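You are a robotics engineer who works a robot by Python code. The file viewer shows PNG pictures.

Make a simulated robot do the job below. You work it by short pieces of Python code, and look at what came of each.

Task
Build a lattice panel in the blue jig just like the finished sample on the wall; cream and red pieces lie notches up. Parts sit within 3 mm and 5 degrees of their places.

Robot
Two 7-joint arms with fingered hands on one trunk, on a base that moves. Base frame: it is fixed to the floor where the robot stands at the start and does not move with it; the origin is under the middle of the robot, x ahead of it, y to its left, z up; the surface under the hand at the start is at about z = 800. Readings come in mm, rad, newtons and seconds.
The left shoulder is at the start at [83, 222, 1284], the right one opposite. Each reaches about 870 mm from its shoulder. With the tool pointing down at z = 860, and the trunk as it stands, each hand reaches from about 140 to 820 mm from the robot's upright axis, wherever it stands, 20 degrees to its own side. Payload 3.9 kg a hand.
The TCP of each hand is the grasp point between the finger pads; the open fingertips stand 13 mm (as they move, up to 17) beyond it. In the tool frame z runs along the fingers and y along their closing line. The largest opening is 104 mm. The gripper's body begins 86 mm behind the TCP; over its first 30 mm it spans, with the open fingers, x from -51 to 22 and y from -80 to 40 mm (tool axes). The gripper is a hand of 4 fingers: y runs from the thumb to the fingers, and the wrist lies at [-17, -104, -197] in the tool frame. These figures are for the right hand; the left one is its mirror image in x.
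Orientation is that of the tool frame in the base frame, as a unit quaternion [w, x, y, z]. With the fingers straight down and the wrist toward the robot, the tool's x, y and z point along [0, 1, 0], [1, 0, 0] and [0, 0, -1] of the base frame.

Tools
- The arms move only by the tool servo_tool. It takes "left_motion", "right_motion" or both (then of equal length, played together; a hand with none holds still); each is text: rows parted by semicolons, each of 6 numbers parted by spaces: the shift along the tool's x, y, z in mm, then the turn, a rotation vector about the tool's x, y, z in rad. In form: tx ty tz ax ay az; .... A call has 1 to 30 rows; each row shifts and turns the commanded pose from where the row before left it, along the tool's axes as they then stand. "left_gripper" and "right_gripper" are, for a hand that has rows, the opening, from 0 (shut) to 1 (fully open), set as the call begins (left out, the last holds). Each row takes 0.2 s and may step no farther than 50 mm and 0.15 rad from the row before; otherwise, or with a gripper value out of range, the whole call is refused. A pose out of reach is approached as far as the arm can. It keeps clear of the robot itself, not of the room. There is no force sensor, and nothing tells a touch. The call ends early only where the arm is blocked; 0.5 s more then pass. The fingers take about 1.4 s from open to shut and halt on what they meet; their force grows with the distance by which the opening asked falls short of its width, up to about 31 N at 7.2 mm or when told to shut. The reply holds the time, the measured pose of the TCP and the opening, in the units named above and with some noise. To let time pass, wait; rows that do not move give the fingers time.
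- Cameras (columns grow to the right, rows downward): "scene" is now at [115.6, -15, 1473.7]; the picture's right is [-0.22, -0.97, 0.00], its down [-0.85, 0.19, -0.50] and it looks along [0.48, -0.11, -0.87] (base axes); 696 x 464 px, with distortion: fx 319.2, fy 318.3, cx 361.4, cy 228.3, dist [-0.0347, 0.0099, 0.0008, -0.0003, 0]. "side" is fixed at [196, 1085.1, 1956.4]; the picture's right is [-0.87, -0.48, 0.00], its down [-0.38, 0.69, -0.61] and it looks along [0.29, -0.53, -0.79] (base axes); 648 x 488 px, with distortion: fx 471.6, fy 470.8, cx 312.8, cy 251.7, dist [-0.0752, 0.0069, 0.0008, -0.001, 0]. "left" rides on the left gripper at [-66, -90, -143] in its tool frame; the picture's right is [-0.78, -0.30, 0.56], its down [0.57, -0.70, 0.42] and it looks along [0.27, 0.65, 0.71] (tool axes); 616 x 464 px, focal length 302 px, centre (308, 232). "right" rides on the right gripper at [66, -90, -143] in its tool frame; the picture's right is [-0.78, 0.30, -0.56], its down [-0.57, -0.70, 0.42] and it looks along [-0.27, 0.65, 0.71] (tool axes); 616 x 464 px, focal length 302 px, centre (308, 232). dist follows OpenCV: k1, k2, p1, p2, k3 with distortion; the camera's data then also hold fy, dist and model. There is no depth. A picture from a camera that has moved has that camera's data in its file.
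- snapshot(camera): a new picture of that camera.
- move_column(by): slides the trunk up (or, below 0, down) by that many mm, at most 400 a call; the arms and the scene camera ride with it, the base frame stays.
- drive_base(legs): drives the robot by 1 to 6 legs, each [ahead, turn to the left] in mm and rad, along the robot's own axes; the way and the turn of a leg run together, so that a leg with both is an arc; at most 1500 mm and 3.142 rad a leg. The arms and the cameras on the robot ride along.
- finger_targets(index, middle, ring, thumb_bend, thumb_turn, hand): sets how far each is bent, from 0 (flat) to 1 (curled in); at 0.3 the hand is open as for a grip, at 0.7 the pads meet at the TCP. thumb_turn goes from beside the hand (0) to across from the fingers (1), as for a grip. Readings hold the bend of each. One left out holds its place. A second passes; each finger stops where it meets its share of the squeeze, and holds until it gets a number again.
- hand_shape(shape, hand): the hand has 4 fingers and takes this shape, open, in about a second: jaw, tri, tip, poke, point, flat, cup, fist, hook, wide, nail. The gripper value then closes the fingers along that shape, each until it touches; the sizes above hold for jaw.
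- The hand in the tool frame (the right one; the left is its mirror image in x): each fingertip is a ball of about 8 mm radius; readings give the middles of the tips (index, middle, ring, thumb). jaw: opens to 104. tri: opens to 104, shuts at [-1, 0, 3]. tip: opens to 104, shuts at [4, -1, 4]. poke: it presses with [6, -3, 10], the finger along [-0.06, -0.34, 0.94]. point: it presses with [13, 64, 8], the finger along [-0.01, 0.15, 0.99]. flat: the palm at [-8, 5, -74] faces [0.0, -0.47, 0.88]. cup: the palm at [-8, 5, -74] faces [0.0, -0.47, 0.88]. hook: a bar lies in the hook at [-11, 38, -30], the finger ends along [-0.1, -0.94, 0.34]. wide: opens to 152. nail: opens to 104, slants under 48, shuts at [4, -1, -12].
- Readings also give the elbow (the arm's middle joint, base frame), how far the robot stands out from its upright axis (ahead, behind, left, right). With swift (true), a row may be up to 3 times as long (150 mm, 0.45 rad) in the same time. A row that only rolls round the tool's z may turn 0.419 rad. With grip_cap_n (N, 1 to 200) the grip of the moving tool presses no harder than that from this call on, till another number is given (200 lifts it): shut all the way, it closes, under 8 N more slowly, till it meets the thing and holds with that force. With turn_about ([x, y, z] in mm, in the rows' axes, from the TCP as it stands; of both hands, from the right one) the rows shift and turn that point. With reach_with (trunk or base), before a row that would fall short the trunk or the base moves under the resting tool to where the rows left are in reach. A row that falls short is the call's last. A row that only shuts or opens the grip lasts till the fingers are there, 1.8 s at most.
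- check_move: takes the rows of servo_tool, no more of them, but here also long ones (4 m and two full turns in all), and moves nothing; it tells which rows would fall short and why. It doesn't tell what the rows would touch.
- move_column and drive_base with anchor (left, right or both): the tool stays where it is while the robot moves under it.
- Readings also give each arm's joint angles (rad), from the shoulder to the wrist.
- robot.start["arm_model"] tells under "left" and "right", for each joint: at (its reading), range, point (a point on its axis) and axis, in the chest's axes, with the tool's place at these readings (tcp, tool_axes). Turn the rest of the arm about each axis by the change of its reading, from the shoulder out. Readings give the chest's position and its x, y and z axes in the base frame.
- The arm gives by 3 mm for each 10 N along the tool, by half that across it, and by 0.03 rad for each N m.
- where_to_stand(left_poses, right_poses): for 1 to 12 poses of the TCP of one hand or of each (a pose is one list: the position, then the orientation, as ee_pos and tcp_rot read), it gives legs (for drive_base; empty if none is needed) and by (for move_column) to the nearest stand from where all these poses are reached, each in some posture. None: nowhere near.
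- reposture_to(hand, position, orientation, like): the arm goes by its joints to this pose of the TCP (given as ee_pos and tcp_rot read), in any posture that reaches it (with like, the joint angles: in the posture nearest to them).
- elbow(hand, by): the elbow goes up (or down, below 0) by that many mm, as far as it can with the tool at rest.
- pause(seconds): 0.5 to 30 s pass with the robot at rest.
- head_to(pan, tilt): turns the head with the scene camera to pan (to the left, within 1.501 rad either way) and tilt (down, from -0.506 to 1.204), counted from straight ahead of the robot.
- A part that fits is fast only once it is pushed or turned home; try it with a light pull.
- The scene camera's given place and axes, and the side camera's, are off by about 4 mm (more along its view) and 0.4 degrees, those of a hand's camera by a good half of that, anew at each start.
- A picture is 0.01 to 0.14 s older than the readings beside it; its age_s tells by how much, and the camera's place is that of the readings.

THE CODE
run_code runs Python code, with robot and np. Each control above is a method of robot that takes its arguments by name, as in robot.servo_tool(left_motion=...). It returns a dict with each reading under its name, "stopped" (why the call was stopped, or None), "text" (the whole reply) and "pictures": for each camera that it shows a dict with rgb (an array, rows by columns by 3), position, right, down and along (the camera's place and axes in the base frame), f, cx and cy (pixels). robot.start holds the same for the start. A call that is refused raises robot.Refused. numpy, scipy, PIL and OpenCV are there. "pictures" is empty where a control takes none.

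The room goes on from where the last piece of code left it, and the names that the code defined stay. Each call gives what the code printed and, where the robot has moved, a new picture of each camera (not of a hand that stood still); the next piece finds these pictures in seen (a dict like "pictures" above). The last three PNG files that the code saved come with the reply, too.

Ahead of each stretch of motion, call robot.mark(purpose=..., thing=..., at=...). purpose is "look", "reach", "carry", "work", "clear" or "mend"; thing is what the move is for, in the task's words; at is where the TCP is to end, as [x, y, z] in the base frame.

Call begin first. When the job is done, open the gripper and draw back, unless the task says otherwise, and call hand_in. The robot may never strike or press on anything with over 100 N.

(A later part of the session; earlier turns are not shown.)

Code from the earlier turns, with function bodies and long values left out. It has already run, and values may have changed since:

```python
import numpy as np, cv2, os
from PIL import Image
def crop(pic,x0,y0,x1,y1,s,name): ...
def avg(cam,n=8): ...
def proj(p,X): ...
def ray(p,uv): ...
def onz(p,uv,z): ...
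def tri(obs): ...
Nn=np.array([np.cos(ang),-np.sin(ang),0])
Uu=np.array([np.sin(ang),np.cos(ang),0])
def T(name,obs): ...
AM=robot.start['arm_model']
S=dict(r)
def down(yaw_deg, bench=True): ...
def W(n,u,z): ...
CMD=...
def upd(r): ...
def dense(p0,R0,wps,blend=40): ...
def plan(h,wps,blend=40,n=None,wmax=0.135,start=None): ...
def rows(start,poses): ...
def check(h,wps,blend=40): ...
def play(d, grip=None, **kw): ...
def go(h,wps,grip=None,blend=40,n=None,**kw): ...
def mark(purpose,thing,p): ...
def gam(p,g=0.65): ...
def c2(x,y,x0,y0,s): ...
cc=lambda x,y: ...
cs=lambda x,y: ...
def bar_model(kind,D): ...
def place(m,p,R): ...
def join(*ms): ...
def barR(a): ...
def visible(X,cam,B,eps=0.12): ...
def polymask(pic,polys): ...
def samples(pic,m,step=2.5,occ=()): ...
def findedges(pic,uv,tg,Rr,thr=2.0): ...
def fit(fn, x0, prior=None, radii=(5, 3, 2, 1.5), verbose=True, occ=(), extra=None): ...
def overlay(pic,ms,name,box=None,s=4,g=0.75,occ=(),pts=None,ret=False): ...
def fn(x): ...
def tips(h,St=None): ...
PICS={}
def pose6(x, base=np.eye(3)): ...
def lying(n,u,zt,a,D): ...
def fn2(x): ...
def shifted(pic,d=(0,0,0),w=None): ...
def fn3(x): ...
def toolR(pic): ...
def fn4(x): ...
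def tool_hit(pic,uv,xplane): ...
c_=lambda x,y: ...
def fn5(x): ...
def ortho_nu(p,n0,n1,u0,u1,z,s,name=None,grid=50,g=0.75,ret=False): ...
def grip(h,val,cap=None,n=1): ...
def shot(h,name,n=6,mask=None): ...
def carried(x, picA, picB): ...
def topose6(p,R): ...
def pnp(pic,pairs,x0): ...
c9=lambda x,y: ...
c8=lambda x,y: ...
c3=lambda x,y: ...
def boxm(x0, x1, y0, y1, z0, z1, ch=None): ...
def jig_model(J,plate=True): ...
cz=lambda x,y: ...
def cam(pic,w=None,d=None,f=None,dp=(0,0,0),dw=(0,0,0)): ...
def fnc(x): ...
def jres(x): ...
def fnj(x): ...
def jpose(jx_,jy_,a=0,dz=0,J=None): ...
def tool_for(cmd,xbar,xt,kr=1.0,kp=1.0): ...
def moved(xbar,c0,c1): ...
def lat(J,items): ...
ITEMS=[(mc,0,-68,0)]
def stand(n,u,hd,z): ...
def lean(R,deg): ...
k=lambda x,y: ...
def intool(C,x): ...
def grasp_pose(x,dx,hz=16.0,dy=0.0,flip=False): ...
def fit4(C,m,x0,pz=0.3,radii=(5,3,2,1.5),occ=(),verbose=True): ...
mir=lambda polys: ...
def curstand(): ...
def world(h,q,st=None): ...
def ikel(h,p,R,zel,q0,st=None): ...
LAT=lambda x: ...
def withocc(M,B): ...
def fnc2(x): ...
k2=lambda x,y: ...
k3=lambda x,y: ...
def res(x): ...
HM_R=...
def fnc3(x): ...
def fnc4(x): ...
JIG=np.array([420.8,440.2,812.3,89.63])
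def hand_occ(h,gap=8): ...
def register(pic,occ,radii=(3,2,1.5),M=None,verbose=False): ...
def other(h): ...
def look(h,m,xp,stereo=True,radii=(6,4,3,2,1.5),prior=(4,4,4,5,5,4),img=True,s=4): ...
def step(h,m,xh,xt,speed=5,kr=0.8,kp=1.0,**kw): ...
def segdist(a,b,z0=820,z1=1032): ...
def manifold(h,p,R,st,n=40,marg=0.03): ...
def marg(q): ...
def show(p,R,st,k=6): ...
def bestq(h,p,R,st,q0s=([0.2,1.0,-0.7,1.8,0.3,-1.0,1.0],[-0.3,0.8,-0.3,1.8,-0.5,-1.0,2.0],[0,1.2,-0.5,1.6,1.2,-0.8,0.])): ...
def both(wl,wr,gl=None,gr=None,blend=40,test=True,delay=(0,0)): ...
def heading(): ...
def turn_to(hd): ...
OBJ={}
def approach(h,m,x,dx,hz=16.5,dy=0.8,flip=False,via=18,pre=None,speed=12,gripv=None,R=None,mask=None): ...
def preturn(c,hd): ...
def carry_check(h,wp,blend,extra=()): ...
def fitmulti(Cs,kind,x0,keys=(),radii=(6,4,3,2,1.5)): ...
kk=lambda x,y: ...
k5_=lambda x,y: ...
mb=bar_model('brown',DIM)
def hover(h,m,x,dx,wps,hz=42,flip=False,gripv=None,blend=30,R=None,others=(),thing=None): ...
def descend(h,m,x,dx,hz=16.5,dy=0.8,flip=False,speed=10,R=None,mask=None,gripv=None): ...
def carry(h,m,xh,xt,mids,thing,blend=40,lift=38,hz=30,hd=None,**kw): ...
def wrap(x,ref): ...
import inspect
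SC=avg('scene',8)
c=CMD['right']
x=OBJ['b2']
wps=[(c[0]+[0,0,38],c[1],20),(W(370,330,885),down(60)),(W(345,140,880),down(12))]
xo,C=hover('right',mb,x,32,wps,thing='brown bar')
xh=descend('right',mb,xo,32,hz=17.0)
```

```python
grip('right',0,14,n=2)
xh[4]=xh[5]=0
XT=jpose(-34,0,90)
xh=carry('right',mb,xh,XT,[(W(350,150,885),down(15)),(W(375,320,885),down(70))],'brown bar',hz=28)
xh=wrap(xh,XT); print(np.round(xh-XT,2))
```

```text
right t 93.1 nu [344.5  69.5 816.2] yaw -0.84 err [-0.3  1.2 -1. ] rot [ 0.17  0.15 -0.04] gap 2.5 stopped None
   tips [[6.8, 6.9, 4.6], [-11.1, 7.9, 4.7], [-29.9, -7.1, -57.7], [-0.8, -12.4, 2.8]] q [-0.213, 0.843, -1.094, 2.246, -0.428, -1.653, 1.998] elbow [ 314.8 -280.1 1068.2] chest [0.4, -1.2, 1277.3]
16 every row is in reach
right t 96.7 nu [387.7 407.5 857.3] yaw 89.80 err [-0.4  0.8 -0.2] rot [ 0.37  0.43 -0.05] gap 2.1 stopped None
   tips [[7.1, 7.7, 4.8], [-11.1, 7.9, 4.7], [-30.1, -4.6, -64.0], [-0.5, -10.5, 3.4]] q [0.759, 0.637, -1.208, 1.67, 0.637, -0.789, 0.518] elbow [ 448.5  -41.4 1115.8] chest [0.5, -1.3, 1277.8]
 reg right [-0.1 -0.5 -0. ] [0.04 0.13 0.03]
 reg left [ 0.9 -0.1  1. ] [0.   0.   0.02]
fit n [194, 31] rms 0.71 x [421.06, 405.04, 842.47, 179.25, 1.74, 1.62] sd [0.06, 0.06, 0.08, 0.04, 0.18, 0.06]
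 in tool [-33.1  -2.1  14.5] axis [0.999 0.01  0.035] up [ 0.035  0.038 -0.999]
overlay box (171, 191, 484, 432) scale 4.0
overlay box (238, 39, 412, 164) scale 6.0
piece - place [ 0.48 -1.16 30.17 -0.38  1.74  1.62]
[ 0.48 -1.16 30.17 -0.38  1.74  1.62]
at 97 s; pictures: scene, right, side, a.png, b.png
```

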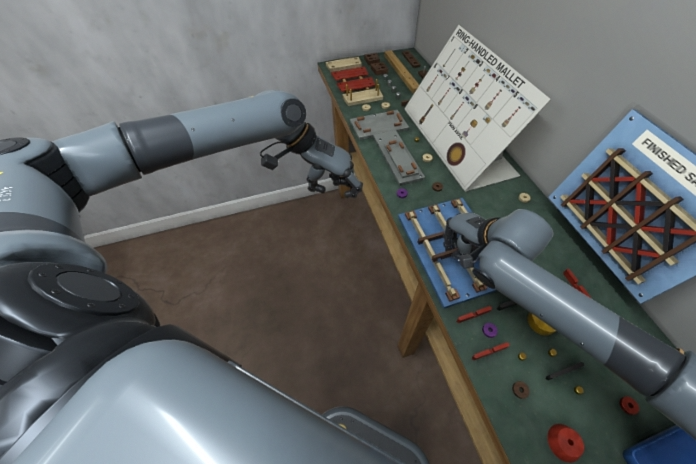

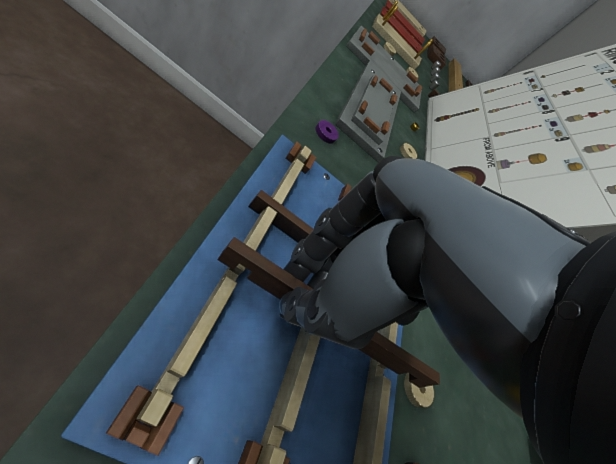

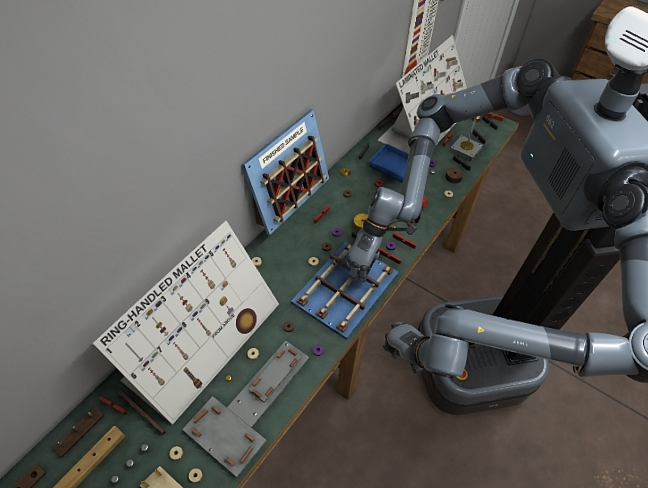

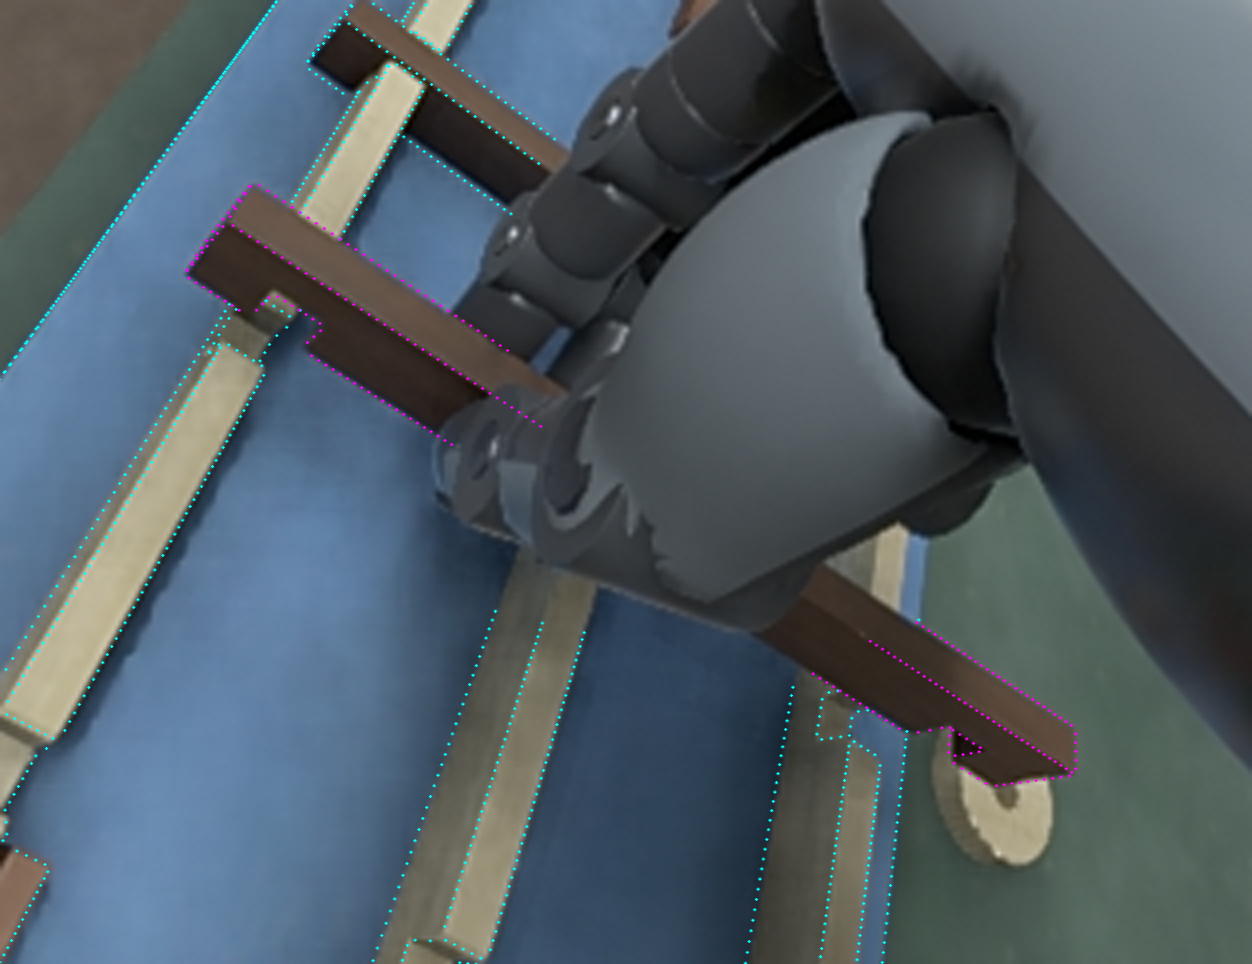

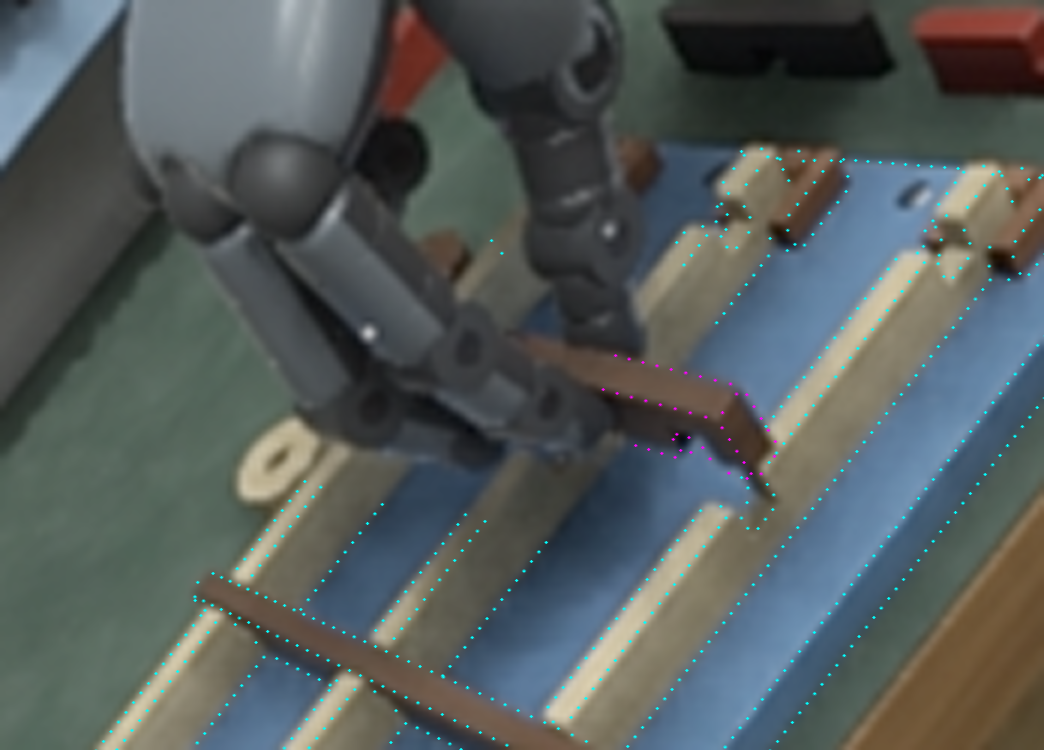

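```python
def step2(h,m,xh,xt,dzmid,speed=8,kr=0.8,kp=1.0,**kw):
    # correct fully at an intermediate height, then go straight down
    c0=CMD[h]; c1=tool_for(c0,xh,xt,kr,kp)
    go(h,[(c1[0]+[0,0,dzmid],c1[1],speed),(c1[0],c1[1],speed)],blend=2)
    x,cams=look(h,m,moved(xh,c0,c1),**kw); x=wrap(x,xt); d=x-np.array(xt); print('err to aim',np.round(d,2),'height over plate %.1f'%(x[2]-JIG[2])); return x
xh=step2('right',mb,xh,jpose(-34,0,90,10),10,speed=10)
```

```text
right t 97.4 nu [388.  408.6 837.6] yaw 90.24 err [-0.1  1.4 -0.7] rot [0.   0.32 0.01] gap 1.9 stopped None
   tips [[7.1, 7.7, 4.8], [-11.1, 7.9, 4.7], [-30.1, -4.6, -64.0], [0.5, -10.3, 1.9]] q [0.735, 0.62, -1.213, 1.614, 0.649, -0.714, 0.489] elbow [ 440.9  -39.9 1108.9] chest [0.4, -0.8, 1277.8]
 reg right [-1.  -0.4 -0.5] [ 0.05 -0.02 -0.07]
 reg left [0.1 0.7 0.9] [ 0.01 -0.01  0.01]
fit n [184, 28] rms 0.66 x [420.2, 406.24, 821.82, 179.04, 1.44, 0.19] sd [0.06, 0.06, 0.08, 0.04, 0.19, 0.06]
 in tool [-32.7  -2.3  14.9] axis [0.999 0.019 0.041] up [ 0.04   0.05  -0.998]
overlay box (172, 190, 484, 433) scale 4.0
overlay box (246, 50, 418, 174) scale 6.0
err to aim [-0.38  0.04 -0.48 -0.59  1.44  0.19] height over plate 9.5
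at 97 s; pictures: scene, right, side, a.png, b.png
```

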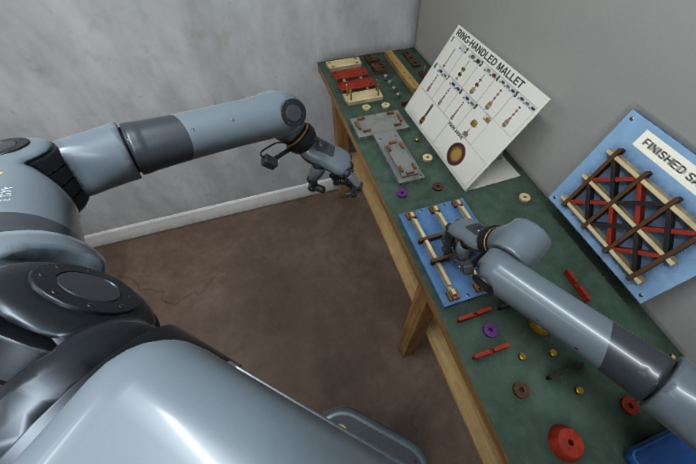

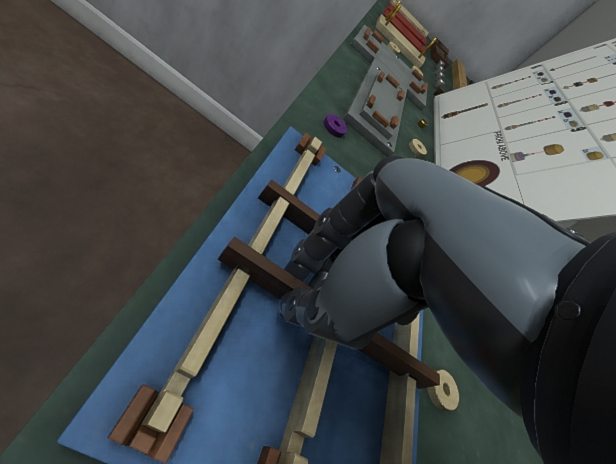

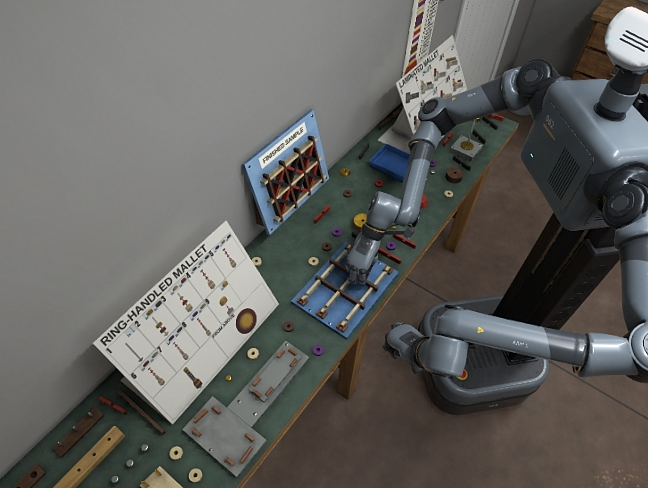

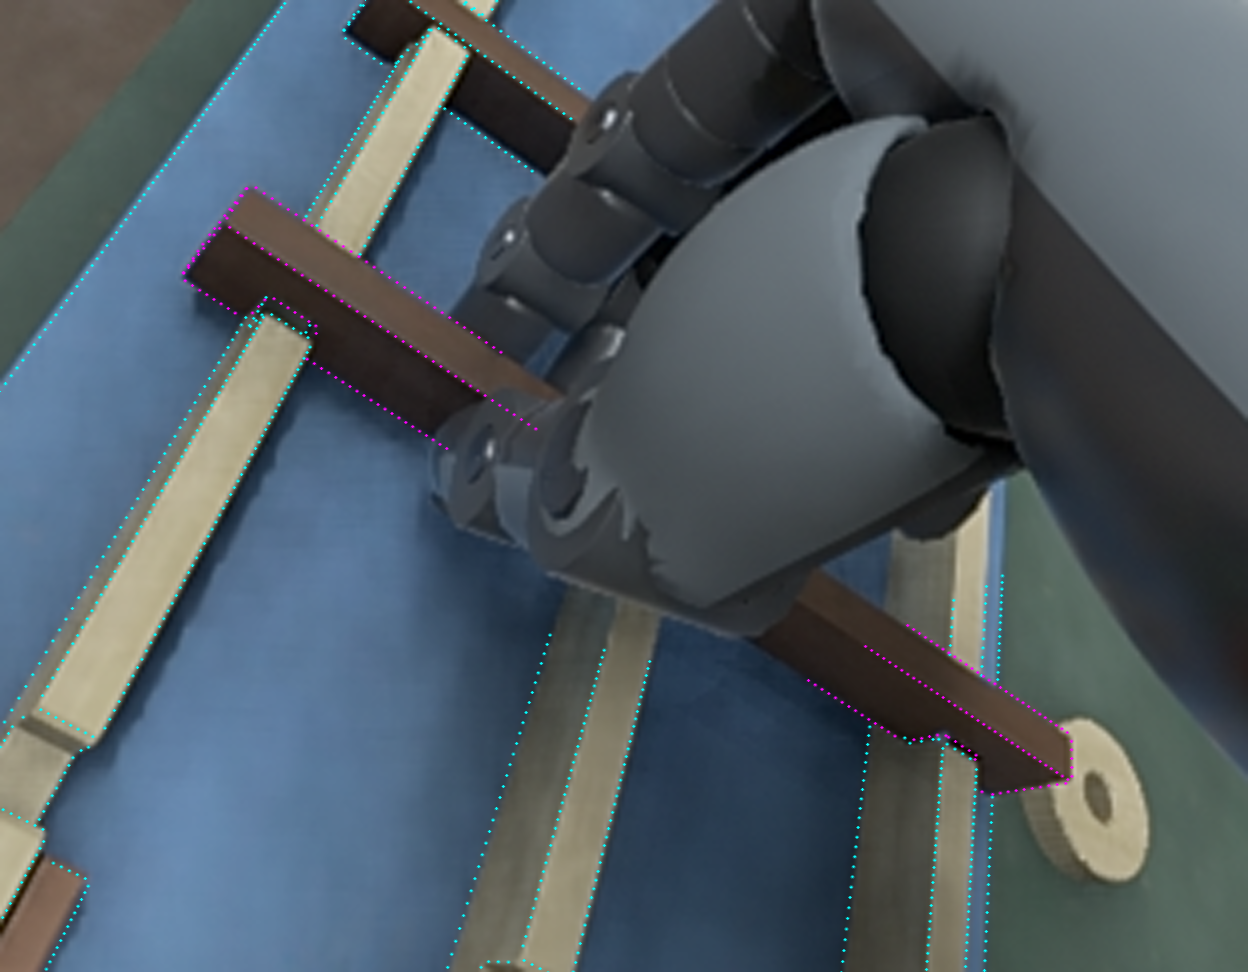

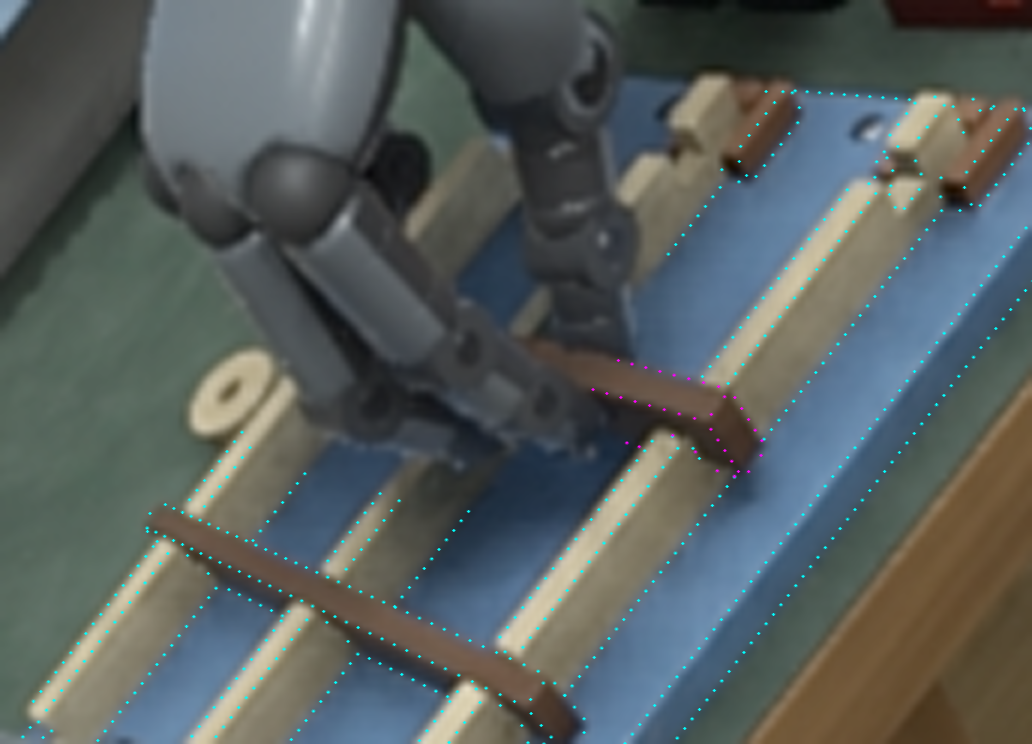

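```python
xh=step2('right',mb,xh,jpose(-34,0,90,0.3),7.5,speed=4)
```

```text
right t 98.3 nu [388.2 407.2 829.4] yaw 90.67 err [-0.3  0.7  0.2] rot [ 0.11  0.33 -0.14] gap 1.9 stopped None
   tips [[7.1, 7.7, 4.8], [-11.1, 7.9, 4.7], [-30.1, -4.6, -64.0], [0.5, -10.3, 1.9]] q [0.716, 0.616, -1.216, 1.595, 0.637, -0.67, 0.473] elbow [ 440.9  -43.4 1108.1] chest [0.5, -1.0, 1277.8]
 reg right [-0.7 -0.6 -0.7] [ 0.05 -0.01 -0.02]
 reg left [0.1 0.6 0.7] [-0.01 -0.    0.02]
fit n [171, 28] rms 0.60 x [420.77, 405.88, 812.43, 179.52, 0.33, 0.06] sd [0.06, 0.07, 0.09, 0.04, 0.19, 0.07]
 in tool [-32.9  -2.4  15.1] axis [0.999 0.02  0.041] up [ 0.04   0.05  -0.998]
overlay box (172, 190, 484, 433) scale 4.0
overlay box (250, 55, 421, 178) scale 6.0
err to aim [ 0.19 -0.32 -0.17 -0.11  0.33  0.06] height over plate 0.1
at 98 s; pictures: scene, right, side, a.png, b.png
```

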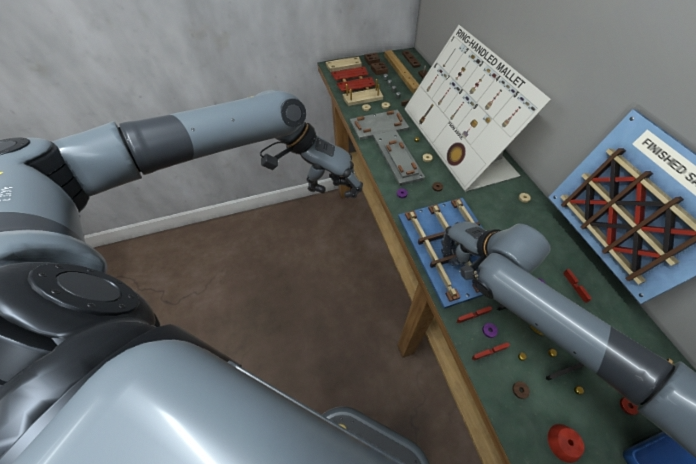

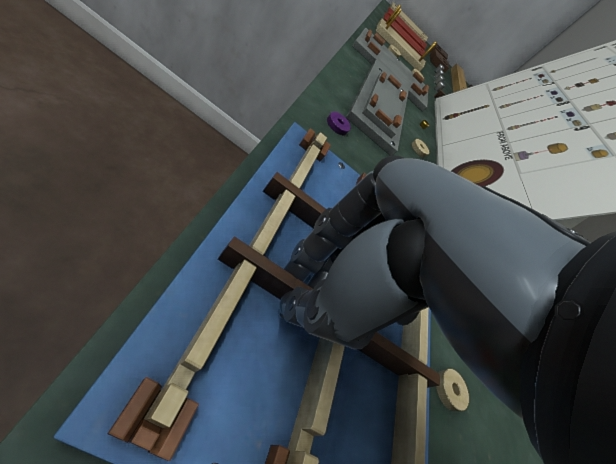

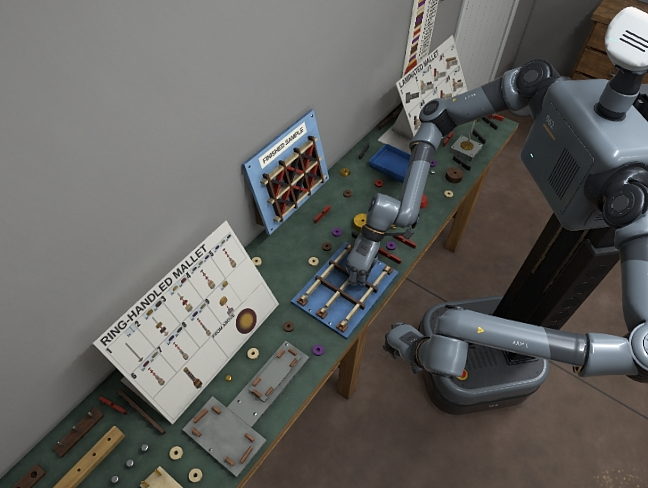

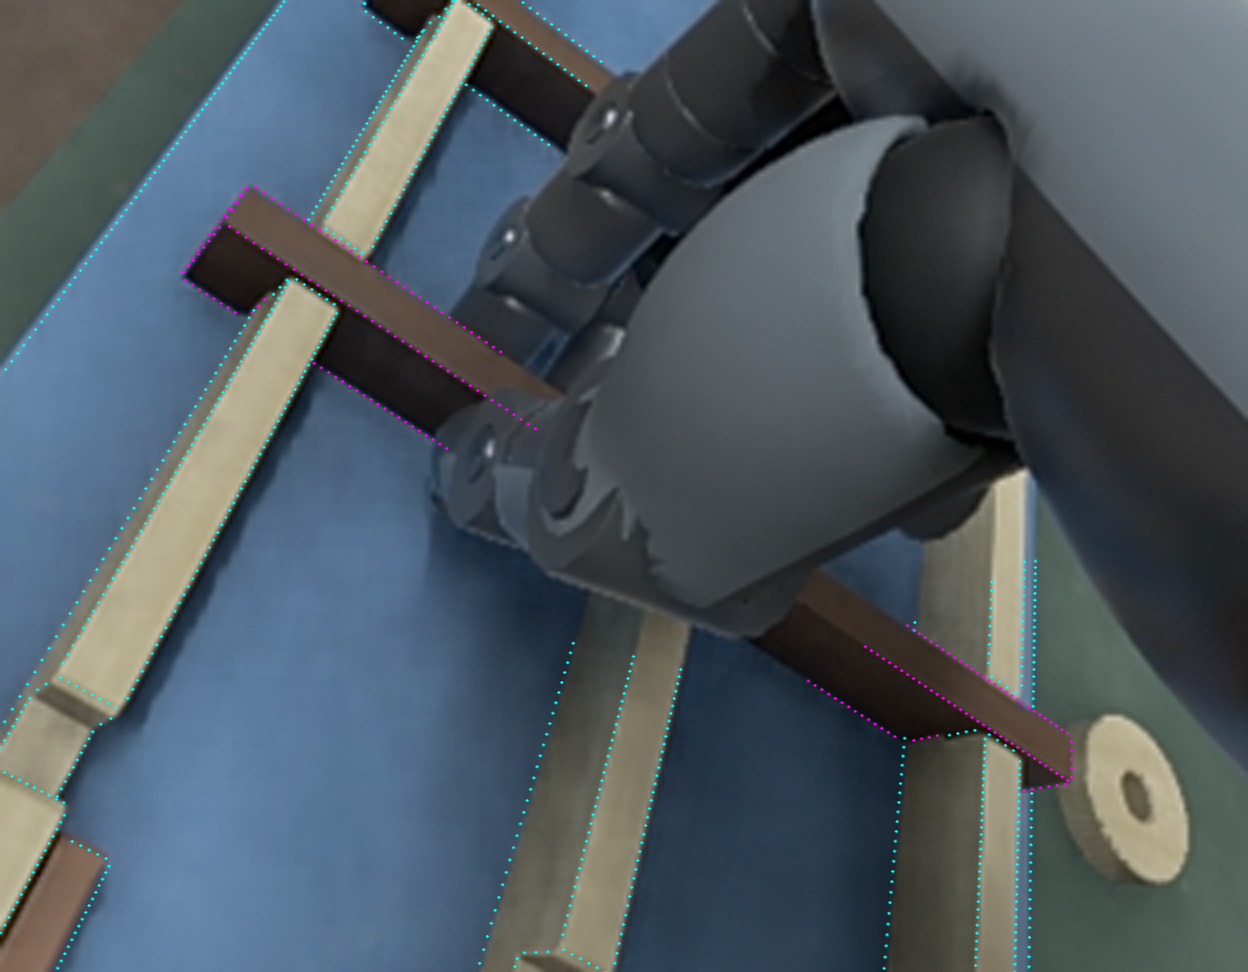

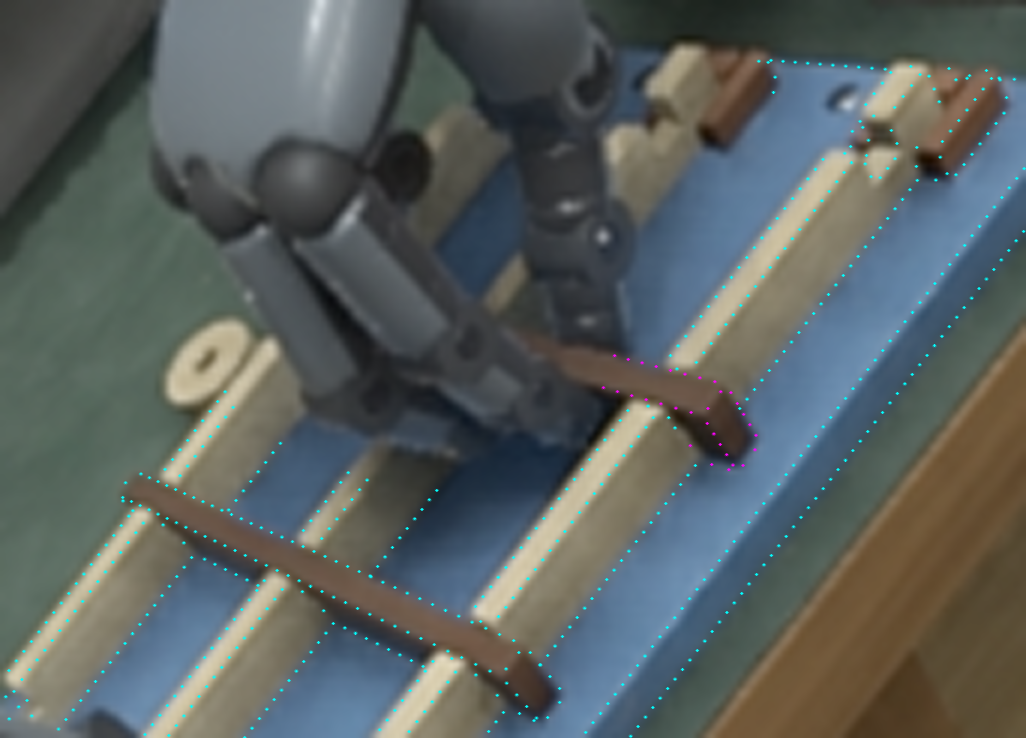

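```python
print(list(PICS)[-4:]); A=PICS[list(PICS)[-2]]; B=PICS[list(PICS)[-1]]
crop(gam(A,0.55),260,140,460,360,5,'a.png'); crop(gam(B,0.55),230,0,410,160,7,'b.png')
Image.fromarray(cv2.resize(gam(B,0.6),None,fx=2,fy=2,interpolation=cv2.INTER_CUBIC)).save('c.png')
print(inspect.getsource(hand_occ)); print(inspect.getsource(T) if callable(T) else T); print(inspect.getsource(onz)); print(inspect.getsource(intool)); print(AM['right']['range'])
```

```text
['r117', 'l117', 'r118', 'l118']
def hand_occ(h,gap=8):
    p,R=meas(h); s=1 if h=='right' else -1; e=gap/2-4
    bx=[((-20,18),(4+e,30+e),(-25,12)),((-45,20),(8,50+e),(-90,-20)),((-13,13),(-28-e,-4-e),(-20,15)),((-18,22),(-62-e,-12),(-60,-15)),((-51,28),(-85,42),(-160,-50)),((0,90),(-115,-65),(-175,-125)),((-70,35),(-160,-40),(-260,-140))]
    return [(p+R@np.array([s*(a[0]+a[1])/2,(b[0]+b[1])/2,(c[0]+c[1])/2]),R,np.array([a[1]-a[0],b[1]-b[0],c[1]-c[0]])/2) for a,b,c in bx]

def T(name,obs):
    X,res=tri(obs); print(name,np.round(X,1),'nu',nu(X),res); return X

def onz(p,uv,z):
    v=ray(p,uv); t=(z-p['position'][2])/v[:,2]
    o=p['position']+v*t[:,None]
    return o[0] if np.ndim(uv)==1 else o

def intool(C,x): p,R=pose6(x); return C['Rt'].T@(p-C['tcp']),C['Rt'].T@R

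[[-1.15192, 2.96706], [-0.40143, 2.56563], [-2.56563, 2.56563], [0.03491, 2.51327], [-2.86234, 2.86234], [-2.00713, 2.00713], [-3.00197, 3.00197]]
at 98 s; pictures: a.png, b.png, c.png
```

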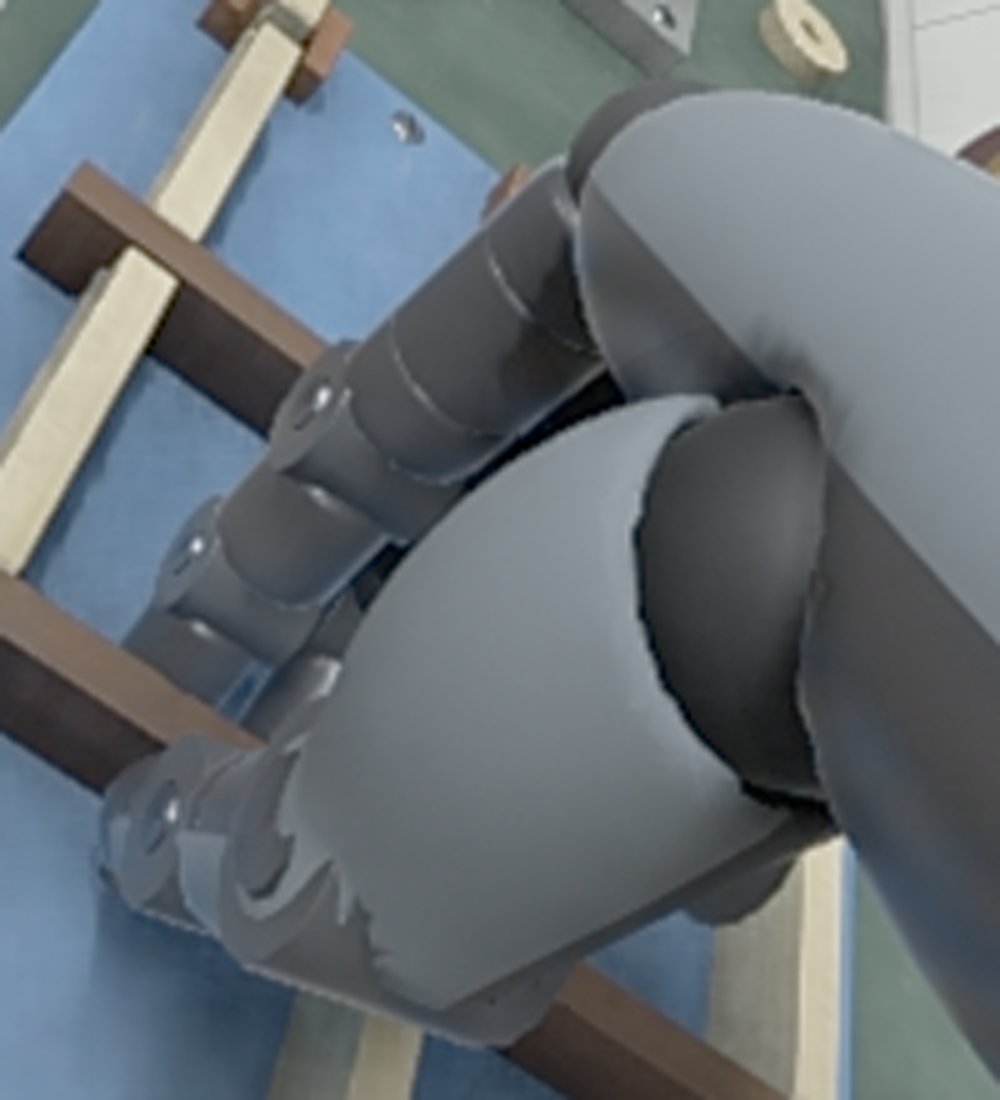

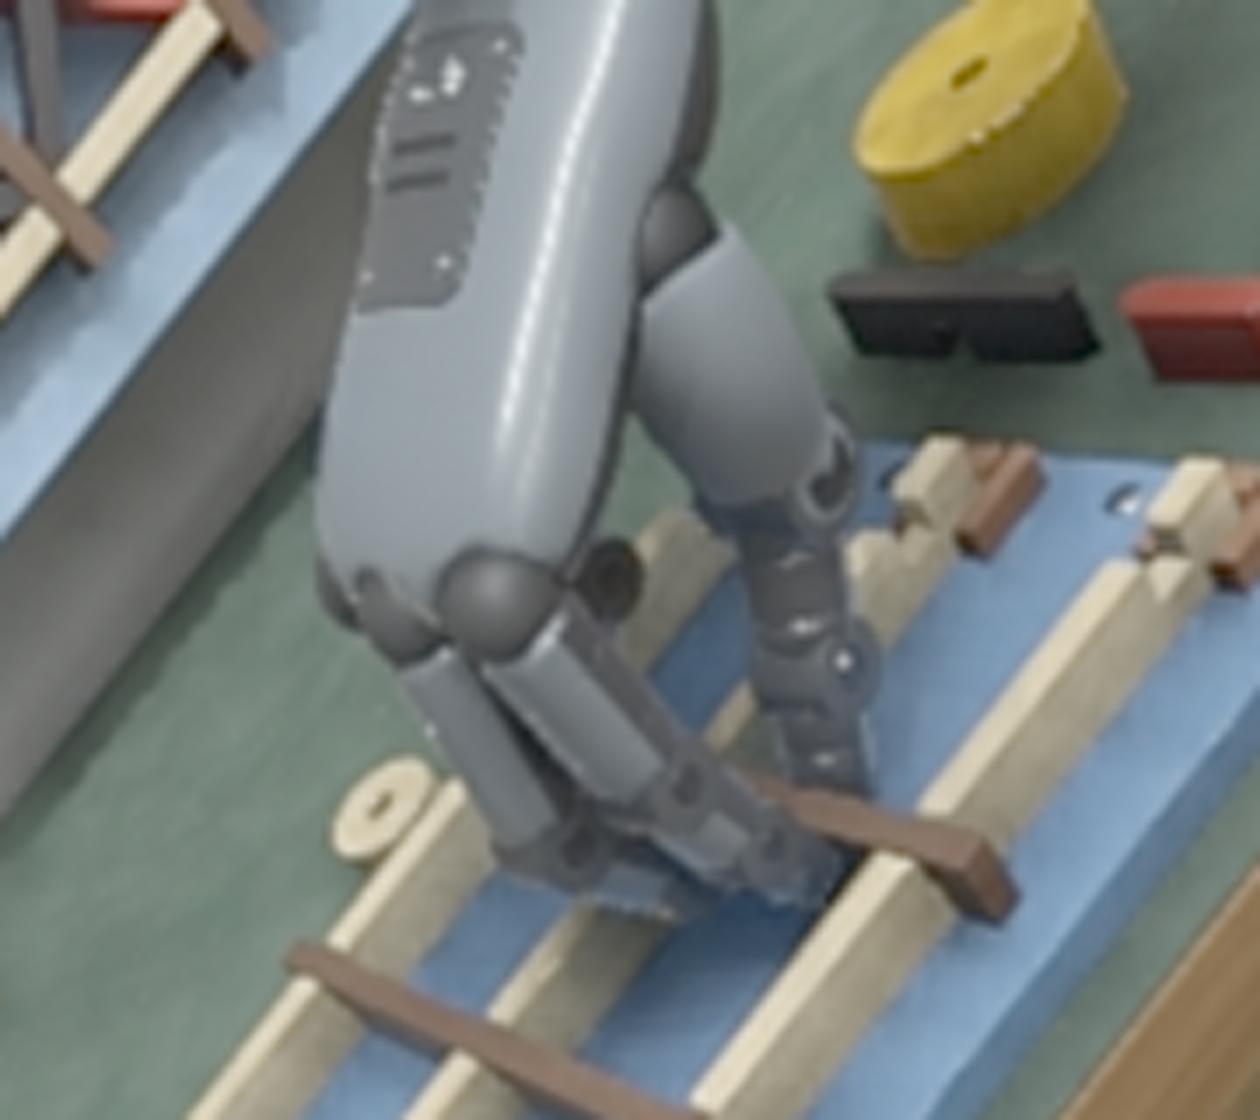

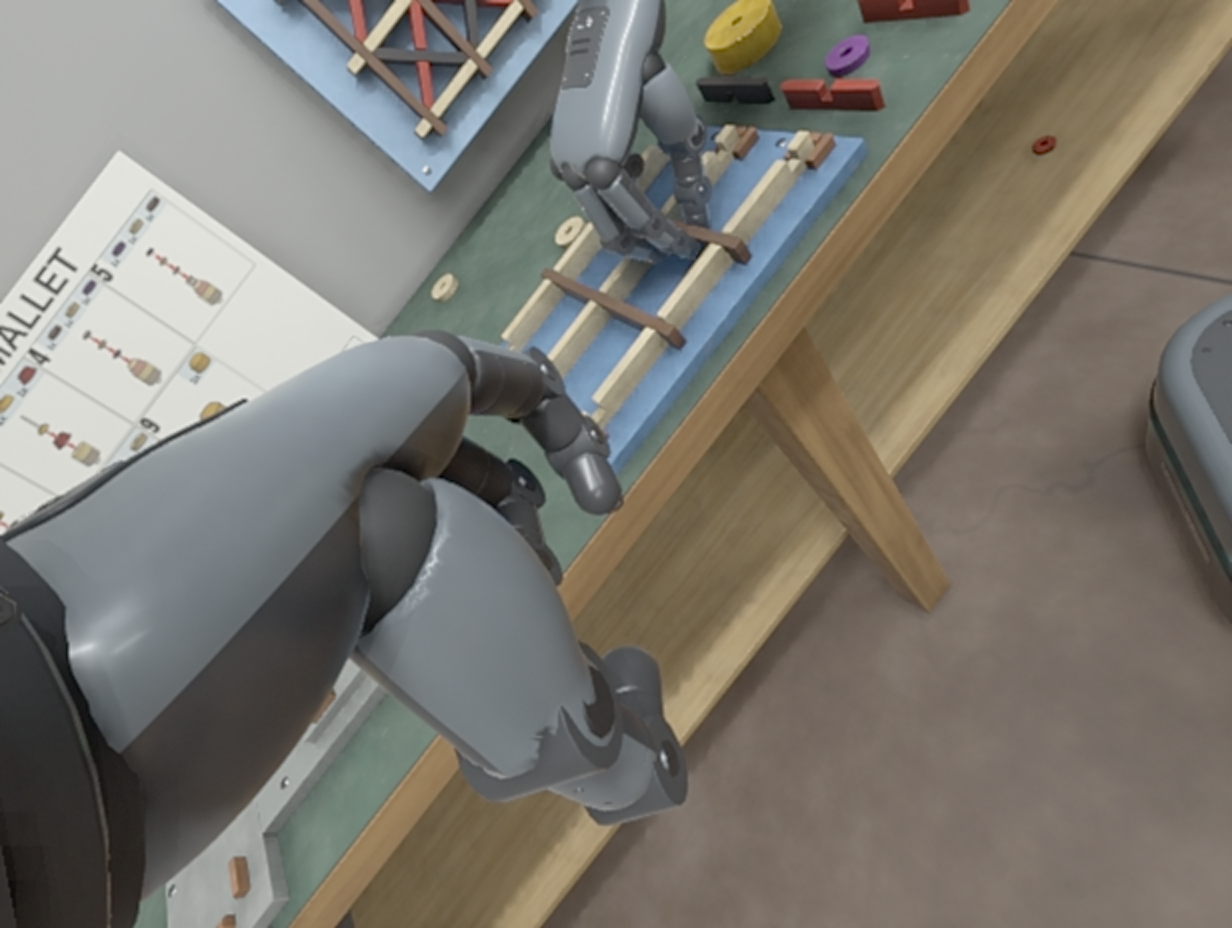

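```python
CA=cam(A); CB=cam(B)
a_=lambda x,y:(260+x/5,140+y/5); b_=lambda x,y:(230+x/7,y/7)
JT={}
for nm,pa,pb in [('iPIP',(314,405),(686,787)),('iDIP',(189,555),(775,846)),('tIP',(160,815),(850,660)),('tMCP',(258,855),(833,475)),('iMCP',(640,150),(497,607)),('tCMC',(770,570),(680,240))]:
    X,res=tri([(CA,a_(*pa)),(CB,b_(*pb))]); JT[nm]=CA['Rt'].T@(X-CA['tcp']); print(nm,np.round(JT[nm],1),res)
print(S['right_fingertips'],[ (k,S[k]) for k in S if 'bend' in k or 'finger' in k])
# middle finger: rays from the left camera onto the plane x=-2 (its cap face)
def onx(C,uv,x0):
    v=ray(C,uv)[0]; o=CA['Rt'].T@(C['position']-CA['tcp']); v=CA['Rt'].T@v; return np.round(o+v*(x0-o[0])/v[0],1)
print('mPIP',onx(CB,b_(578,848),-2),'mMCP',onx(CB,b_(400,615),-11))
```

```text
iPIP [ 18.6  22.9 -32.8] [array([-1.75,  0.4 ]), array([-0.78, -0.21])]
iDIP [16.5 14.1 -8.8] [array([-1.84,  0.41]), array([-0.85, -0.15])]
tIP [ 11.  -21.4 -17.6] [array([-1.15,  0.27]), array([-0.46, -0.05])]
tMCP [ 13.4 -35.  -46. ] [array([-0.8 ,  0.19]), array([-0.27, -0.04])]
iMCP [ 15.7  30.5 -78.9] [array([ 0.31, -0.09]), array([0.11, 0.06])]
tCMC [ 14.3 -29.6 -95.9] [array([-6.06,  1.22]), array([-1.37, -0.88])]
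[[7.1, 7.7, 4.8], [-11.1, 7.9, 4.7], [-30.1, -4.6, -64.0], [0.5, -10.3, 1.9]] [('left_finger_gap', 42.6), ('left_bend', [0.63, 0.93, 0.95, 0.42, 1.0]), ('left_fingertips', [[-10.2, 27.2, -11.7], [11.6, -3.2, -47.3], [30.1, -6.9, -54.5], [0.4, -29.5, -13.0]]), ('right_finger_gap', 1.9), ('right_bend', [0.69, 0.7, 1.0, 0.67, 1.0]), ('right_fingertips', [[7.1, 7.7, 4.8], [-11.1, 7.9, 4.7], [-30.1, -4.6, -64.0], [0.5, -10.3, 1.9]])]
mPIP [ -2.   37.1 -28.5] mMCP [-11.   34.5 -79. ]
at 98 s; pictures: none, as the robot has not moved
```

```python
def handcaps(gap=8,shape='tri',h='right'):
    e=max(gap/2-1.0,0)   # tip offset from shut
    ix=7 if shape=='tri' else 6; tx=0 if shape=='tri' else 3
    ch=lambda nm,P,r:[(nm,np.array(P[i],float),np.array(P[i+1],float),r[i],r[i+1]) for i in range(len(P)-1)]
    c=ch('index',[(ix,8.5+e,4.5),(8,14.5+.85*e,-9),(9.5,23+.57*e,-33),(13,31,-79)],[8,8.5,9.5,12])
    if shape=='tri': c+=ch('middle',[(-11,8.5+e,4.5),(-11,20.5+.8*e,-7),(-11,37+.5*e,-28.5),(-11,34.5,-79)],[8,8.5,9.5,12])
    else: c+=ch('middle',[(-11,-3,-50),(-11,-2,-36),(-11,22,-30),(-11,34.5,-79)],[8,8.5,9.5,12])
    c+=ch('ring',[(-30,-6,-58),(-31,-6,-42),(-33,18,-37),(-37,31,-82)],[8,8.5,9.5,13])
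    c+=ch('thumb',[(tx,-10-e,2.5),(tx*.7,-21-.8*e,-17.6),(0,-35-.5*e,-46),(2,-36,-96)],[9.5,10.5,14,22])
    for x in(-33,-14,5): c+=ch('palm',[(x,25,-88),(x*.7-4,-58,-130)],[17,22])
    c+=ch('wrist',[(-15,-55,-138),(-17,-104,-197)],[32,42])
    c+=ch('cam',[(20,-85,-165),(68,-95,-150)],[10,21])
    if h=='left': c=[(n_,a*[-1,1,1],b*[-1,1,1],r0,r1) for n_,a,b,r0,r1 in c]
    return c
def spheres(h,p,R,gap=8,shape='tri',q=None,st=None):
    P=[];r=[];N=[]
    for nm,a,b,r0,r1 in handcaps(gap,shape,h):
        k=max(int(np.linalg.norm(b-a)/6),2)
        for t in np.linspace(0,1,k+1): P.append(p+R@(a+(b-a)*t)); r.append(r0+(r1-r0)*t); N.append(nm)
    if q is not None:
        pts=world(h,q,st)[2]
        for nm,a,b,r0,r1 in [('fore',pts[5],pts[3],38,52),('upper',pts[3],pts[1],54,62)]:
            for t in np.linspace(0,1,16): P.append(a+(b-a)*t); r.append(r0+(r1-r0)*t); N.append(nm)
    P=np.array(P); return np.c_[P@Nn,P@Uu,P[:,2]],np.array(r),np.array(N)
def dbox(Q,lo,hi):
    d=np.maximum(np.array(lo)-Q,Q-np.array(hi)); return np.linalg.norm(np.maximum(d,0),axis=1)+np.minimum(d.max(1),0)
def dcyl(Q,n,u,r,z1,z0=790):
    d=np.c_[np.hypot(Q[:,0]-n,Q[:,1]-u)-r,np.maximum(z0-Q[:,2],Q[:,2]-z1)]; return np.linalg.norm(np.maximum(d,0),axis=1)+np.minimum(d.max(1),0)
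def dslab(Q,a,b,u0,u1,t0,t1):
    a=np.array(a,float);b=np.array(b,float); L=np.linalg.norm(b-a); e=(b-a)/L; f=np.array([e[1],-e[0]])  # f: toward the back
    V=Q[:,[0,2]]-a; return dbox(np.c_[V@e,Q[:,1],V@f],(0,u0,t0),(L,u1,t1))
OBS={'wall':lambda Q:751.5-Q[:,0],
 'table':lambda Q:dbox(Q,(310,-700,760),(760,1420,800.3)),
 'signL':lambda Q:dslab(Q,(515,800),(660,1062),-627,-182,0,5),
 'gusset':lambda Q:np.maximum(dbox(Q,(520,-274,800),(690,-268,1060)),-((Q[:,0]-515)*0.875-(Q[:,2]-800)*0.484)),
 'rod':lambda Q:dcyl(Q,406.6,-335,5,1032),
 'rodplate':lambda Q:dbox(Q,(361,-379,790),(451,-290,822)),
 'tray':lambda Q:dbox(Q,(490,-162,790),(655,-40,825)),
 'yellow':lambda Q:dcyl(Q,513.6,208.6,30,824),
 'cone':lambda Q:dcyl(Q,410,8,28,840),
 'browndisk':lambda Q:dcyl(Q,375,-173,32,830),
 'signR':lambda Q:dslab(Q,(538,800),(693,1057),596,1022,0,5),
 'sample':lambda Q:np.minimum(dslab(Q,(684,868),(745,1120),160,458,0,8),dslab(Q,(684,868),(745,1120),185,440,-20,0)+1e3*(Q[:,2]<875)),
}
def clear(h,p,R,gap=8,shape='tri',q=None,st=None,lim=25,skip=(),pr=True):
    Q,r,N=spheres(h,p,R,gap,shape,q,st); o={}
    for k,f in OBS.items():
        if k in skip: continue
        d=f(Q)-r; i=d.argmin(); o[k]=(round(float(d[i]),1),str(N[i]))
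    if pr: print('   ',{k:v for k,v in o.items() if v[0]<lim})
    return o
def drawcaps(C,h,p,R,gap,shape,q,name,s=2,box=None):
    Q,r,N=spheres(h,p,R,gap,shape,q); im=gam(C,0.7) if 'f32' in C else C['rgb']; x0,y0,x1,y1=box or (0,0,im.shape[1],im.shape[0])
    im=cv2.resize(im[y0:y1,x0:x1],None,fx=s,fy=s,interpolation=cv2.INTER_CUBIC); M=np.zeros(im.shape[:2],np.uint8)
    for qq,rr in zip(Q,r):
        X=W(*qq); dep=(X-C['position'])@np.array(C['along'])
        if dep<20: continue
        d=X-C['position']; d/=np.linalg.norm(d); e1=np.cross(d,[0,0,1.]); e1/=np.linalg.norm(e1); e2=np.cross(d,e1)
        ring=np.array([X+rr*(np.cos(t)*e1+np.sin(t)*e2) for t in np.linspace(0,6.28,16)]); uv=(proj(C,ring)-[x0,y0])*s
        cv2.fillConvexPoly(M,uv.astype(np.int32),255)
    im[cv2.Canny(M,50,150)>0]=(255,255,0); Image.fromarray(im).save(name)
SD=avg('side',4); SC=avg('scene',4); qn=np.array(S['right_joints'] if 'right_joints' in S else 0); print([k for k in S if 'right' in k])
```

```text
['right_ee_pos', 'right_tcp_rot', 'right_finger_gap', 'right_shape', 'right_bend', 'right_fingertips', 'right_joint angles', 'right_elbow', "right joints allow a turn about the tool's z of"]
at 98 s; pictures: none, as the robot has not moved
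```

```python
qr=lambda:np.array(S['right_joint angles'])
p,R=CMD['right']
drawcaps(SD,'right',p,R,2,'tri',qr(),'a.png',s=4,box=(300,60,560,330))
drawcaps(CB,'right',p,R,2,'tri',qr(),'b.png',s=5,box=(220,0,420,160))
st=curstand()
for jy in(34,-34):
  for jx in (0,-68):
    for yaw in(45,135,-45):
        x=jpose(jx,jy,0); print(jx,jy,yaw); show(W(x[0],x[1],836),down(yaw),st,k=2)
```

```text
0 34 45
   [ 1.13  0.46 -1.69  1.48  0.46 -1.06  1.76] m 0.86 elbow [ 439.7   54.7 1171.4] rod 421
   [ 1.52  0.34 -1.94  1.22 -2.19  0.81 -1.47] m 0.63 elbow [ 416.   121.2 1267.1] rod 518
0 34 135
   [ 1.22  0.46 -1.54  1.14  2.01 -0.7  -0.98] m 0.85 elbow [ 442.5   71.  1202.1] rod 447
   [ 1.17  0.41 -1.67  0.79 -0.71  0.76  1.66] m 0.75 elbow [ 433.1   69.3 1178.7] rod 436
0 34 -45
  none
-68 34 45
   [ 0.75  0.59 -1.38  1.71  0.19 -1.22  1.54] m 0.79 elbow [ 436.8  -35.9 1103.5] rod 315
   [ 1.6   0.46 -2.05  1.52 -2.32  0.83 -1.22] m 0.52 elbow [ 437.   101.6 1299.5] rod 518
-68 34 135
   [ 0.99  0.66 -1.44  1.13 -1.08  0.76  1.83] m 1.06 elbow [ 467.    -5.8 1165.3] rod 366
   [ 0.81  0.63 -1.1   1.51  1.46 -0.91 -0.79] m 1.01 elbow [ 452.3  -28.9 1127.1] rod 330
-68 34 -45
   [ 1.53  0.02 -2.16  0.73 -1.35  1.45 -0.58] m 0.41 elbow [ 344.4  166.  1240.8] rod 551
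   [ 1.14  0.11 -1.27  0.79 -2.35  1.8  -0.66] m 0.20 elbow [ 366.3  121.8 1160.4] rod 481
0 -34 45
   [ 1.08  0.52 -1.6   1.38  0.48 -0.95  1.6 ] m 0.92 elbow [ 448.7   35.6 1166.5] rod 402
   [ 0.61  0.24 -0.91  1.29  0.07 -1.11  1.06] m 0.64 elbow [ 362.6    8.1 1054.9] rod 351
0 -34 135
   [ 1.19  0.38 -1.41  0.81  2.1  -0.89 -1.24] m 0.76 elbow [ 427.1   84.2 1190.6] rod 454
   [ 1.15  0.3  -1.7   0.42 -0.55  0.96  1.45] m 0.39 elbow [ 410.    87.9 1166. ] rod 449
0 -34 -45
  none
-68 -34 45
   [ 0.76  0.66 -1.32  1.63  0.26 -1.08  1.44] m 0.88 elbow [ 449.6  -47.9 1116.3] rod 308
   [ 1.33  0.7  -2.01  1.67  0.44 -0.86  1.99] m 0.56 elbow [ 482.    22.3 1244.2] rod 428
-68 -34 135
   [ 0.97  0.66 -1.22  1.29  1.78 -0.88 -1.03] m 1.06 elbow [ 468.3   -8.6 1166. ] rod 364
   [ 1.13  0.65 -1.69  0.95 -0.64  0.78  1.53] m 0.87 elbow [ 471.6   12.8 1192.7] rod 394
-68 -34 -45
   [ 1.37  0.13 -1.84  0.61 -1.73  1.53 -0.73] m 0.47 elbow [ 372.1  142.1 1211.6] rod 516
   [ 1.14  0.15 -1.2   0.68 -2.42  1.73 -0.81] m 0.27 elbow [ 378.1  116.3 1165.4] rod 476
at 98 s; pictures: a.png, b.png
```

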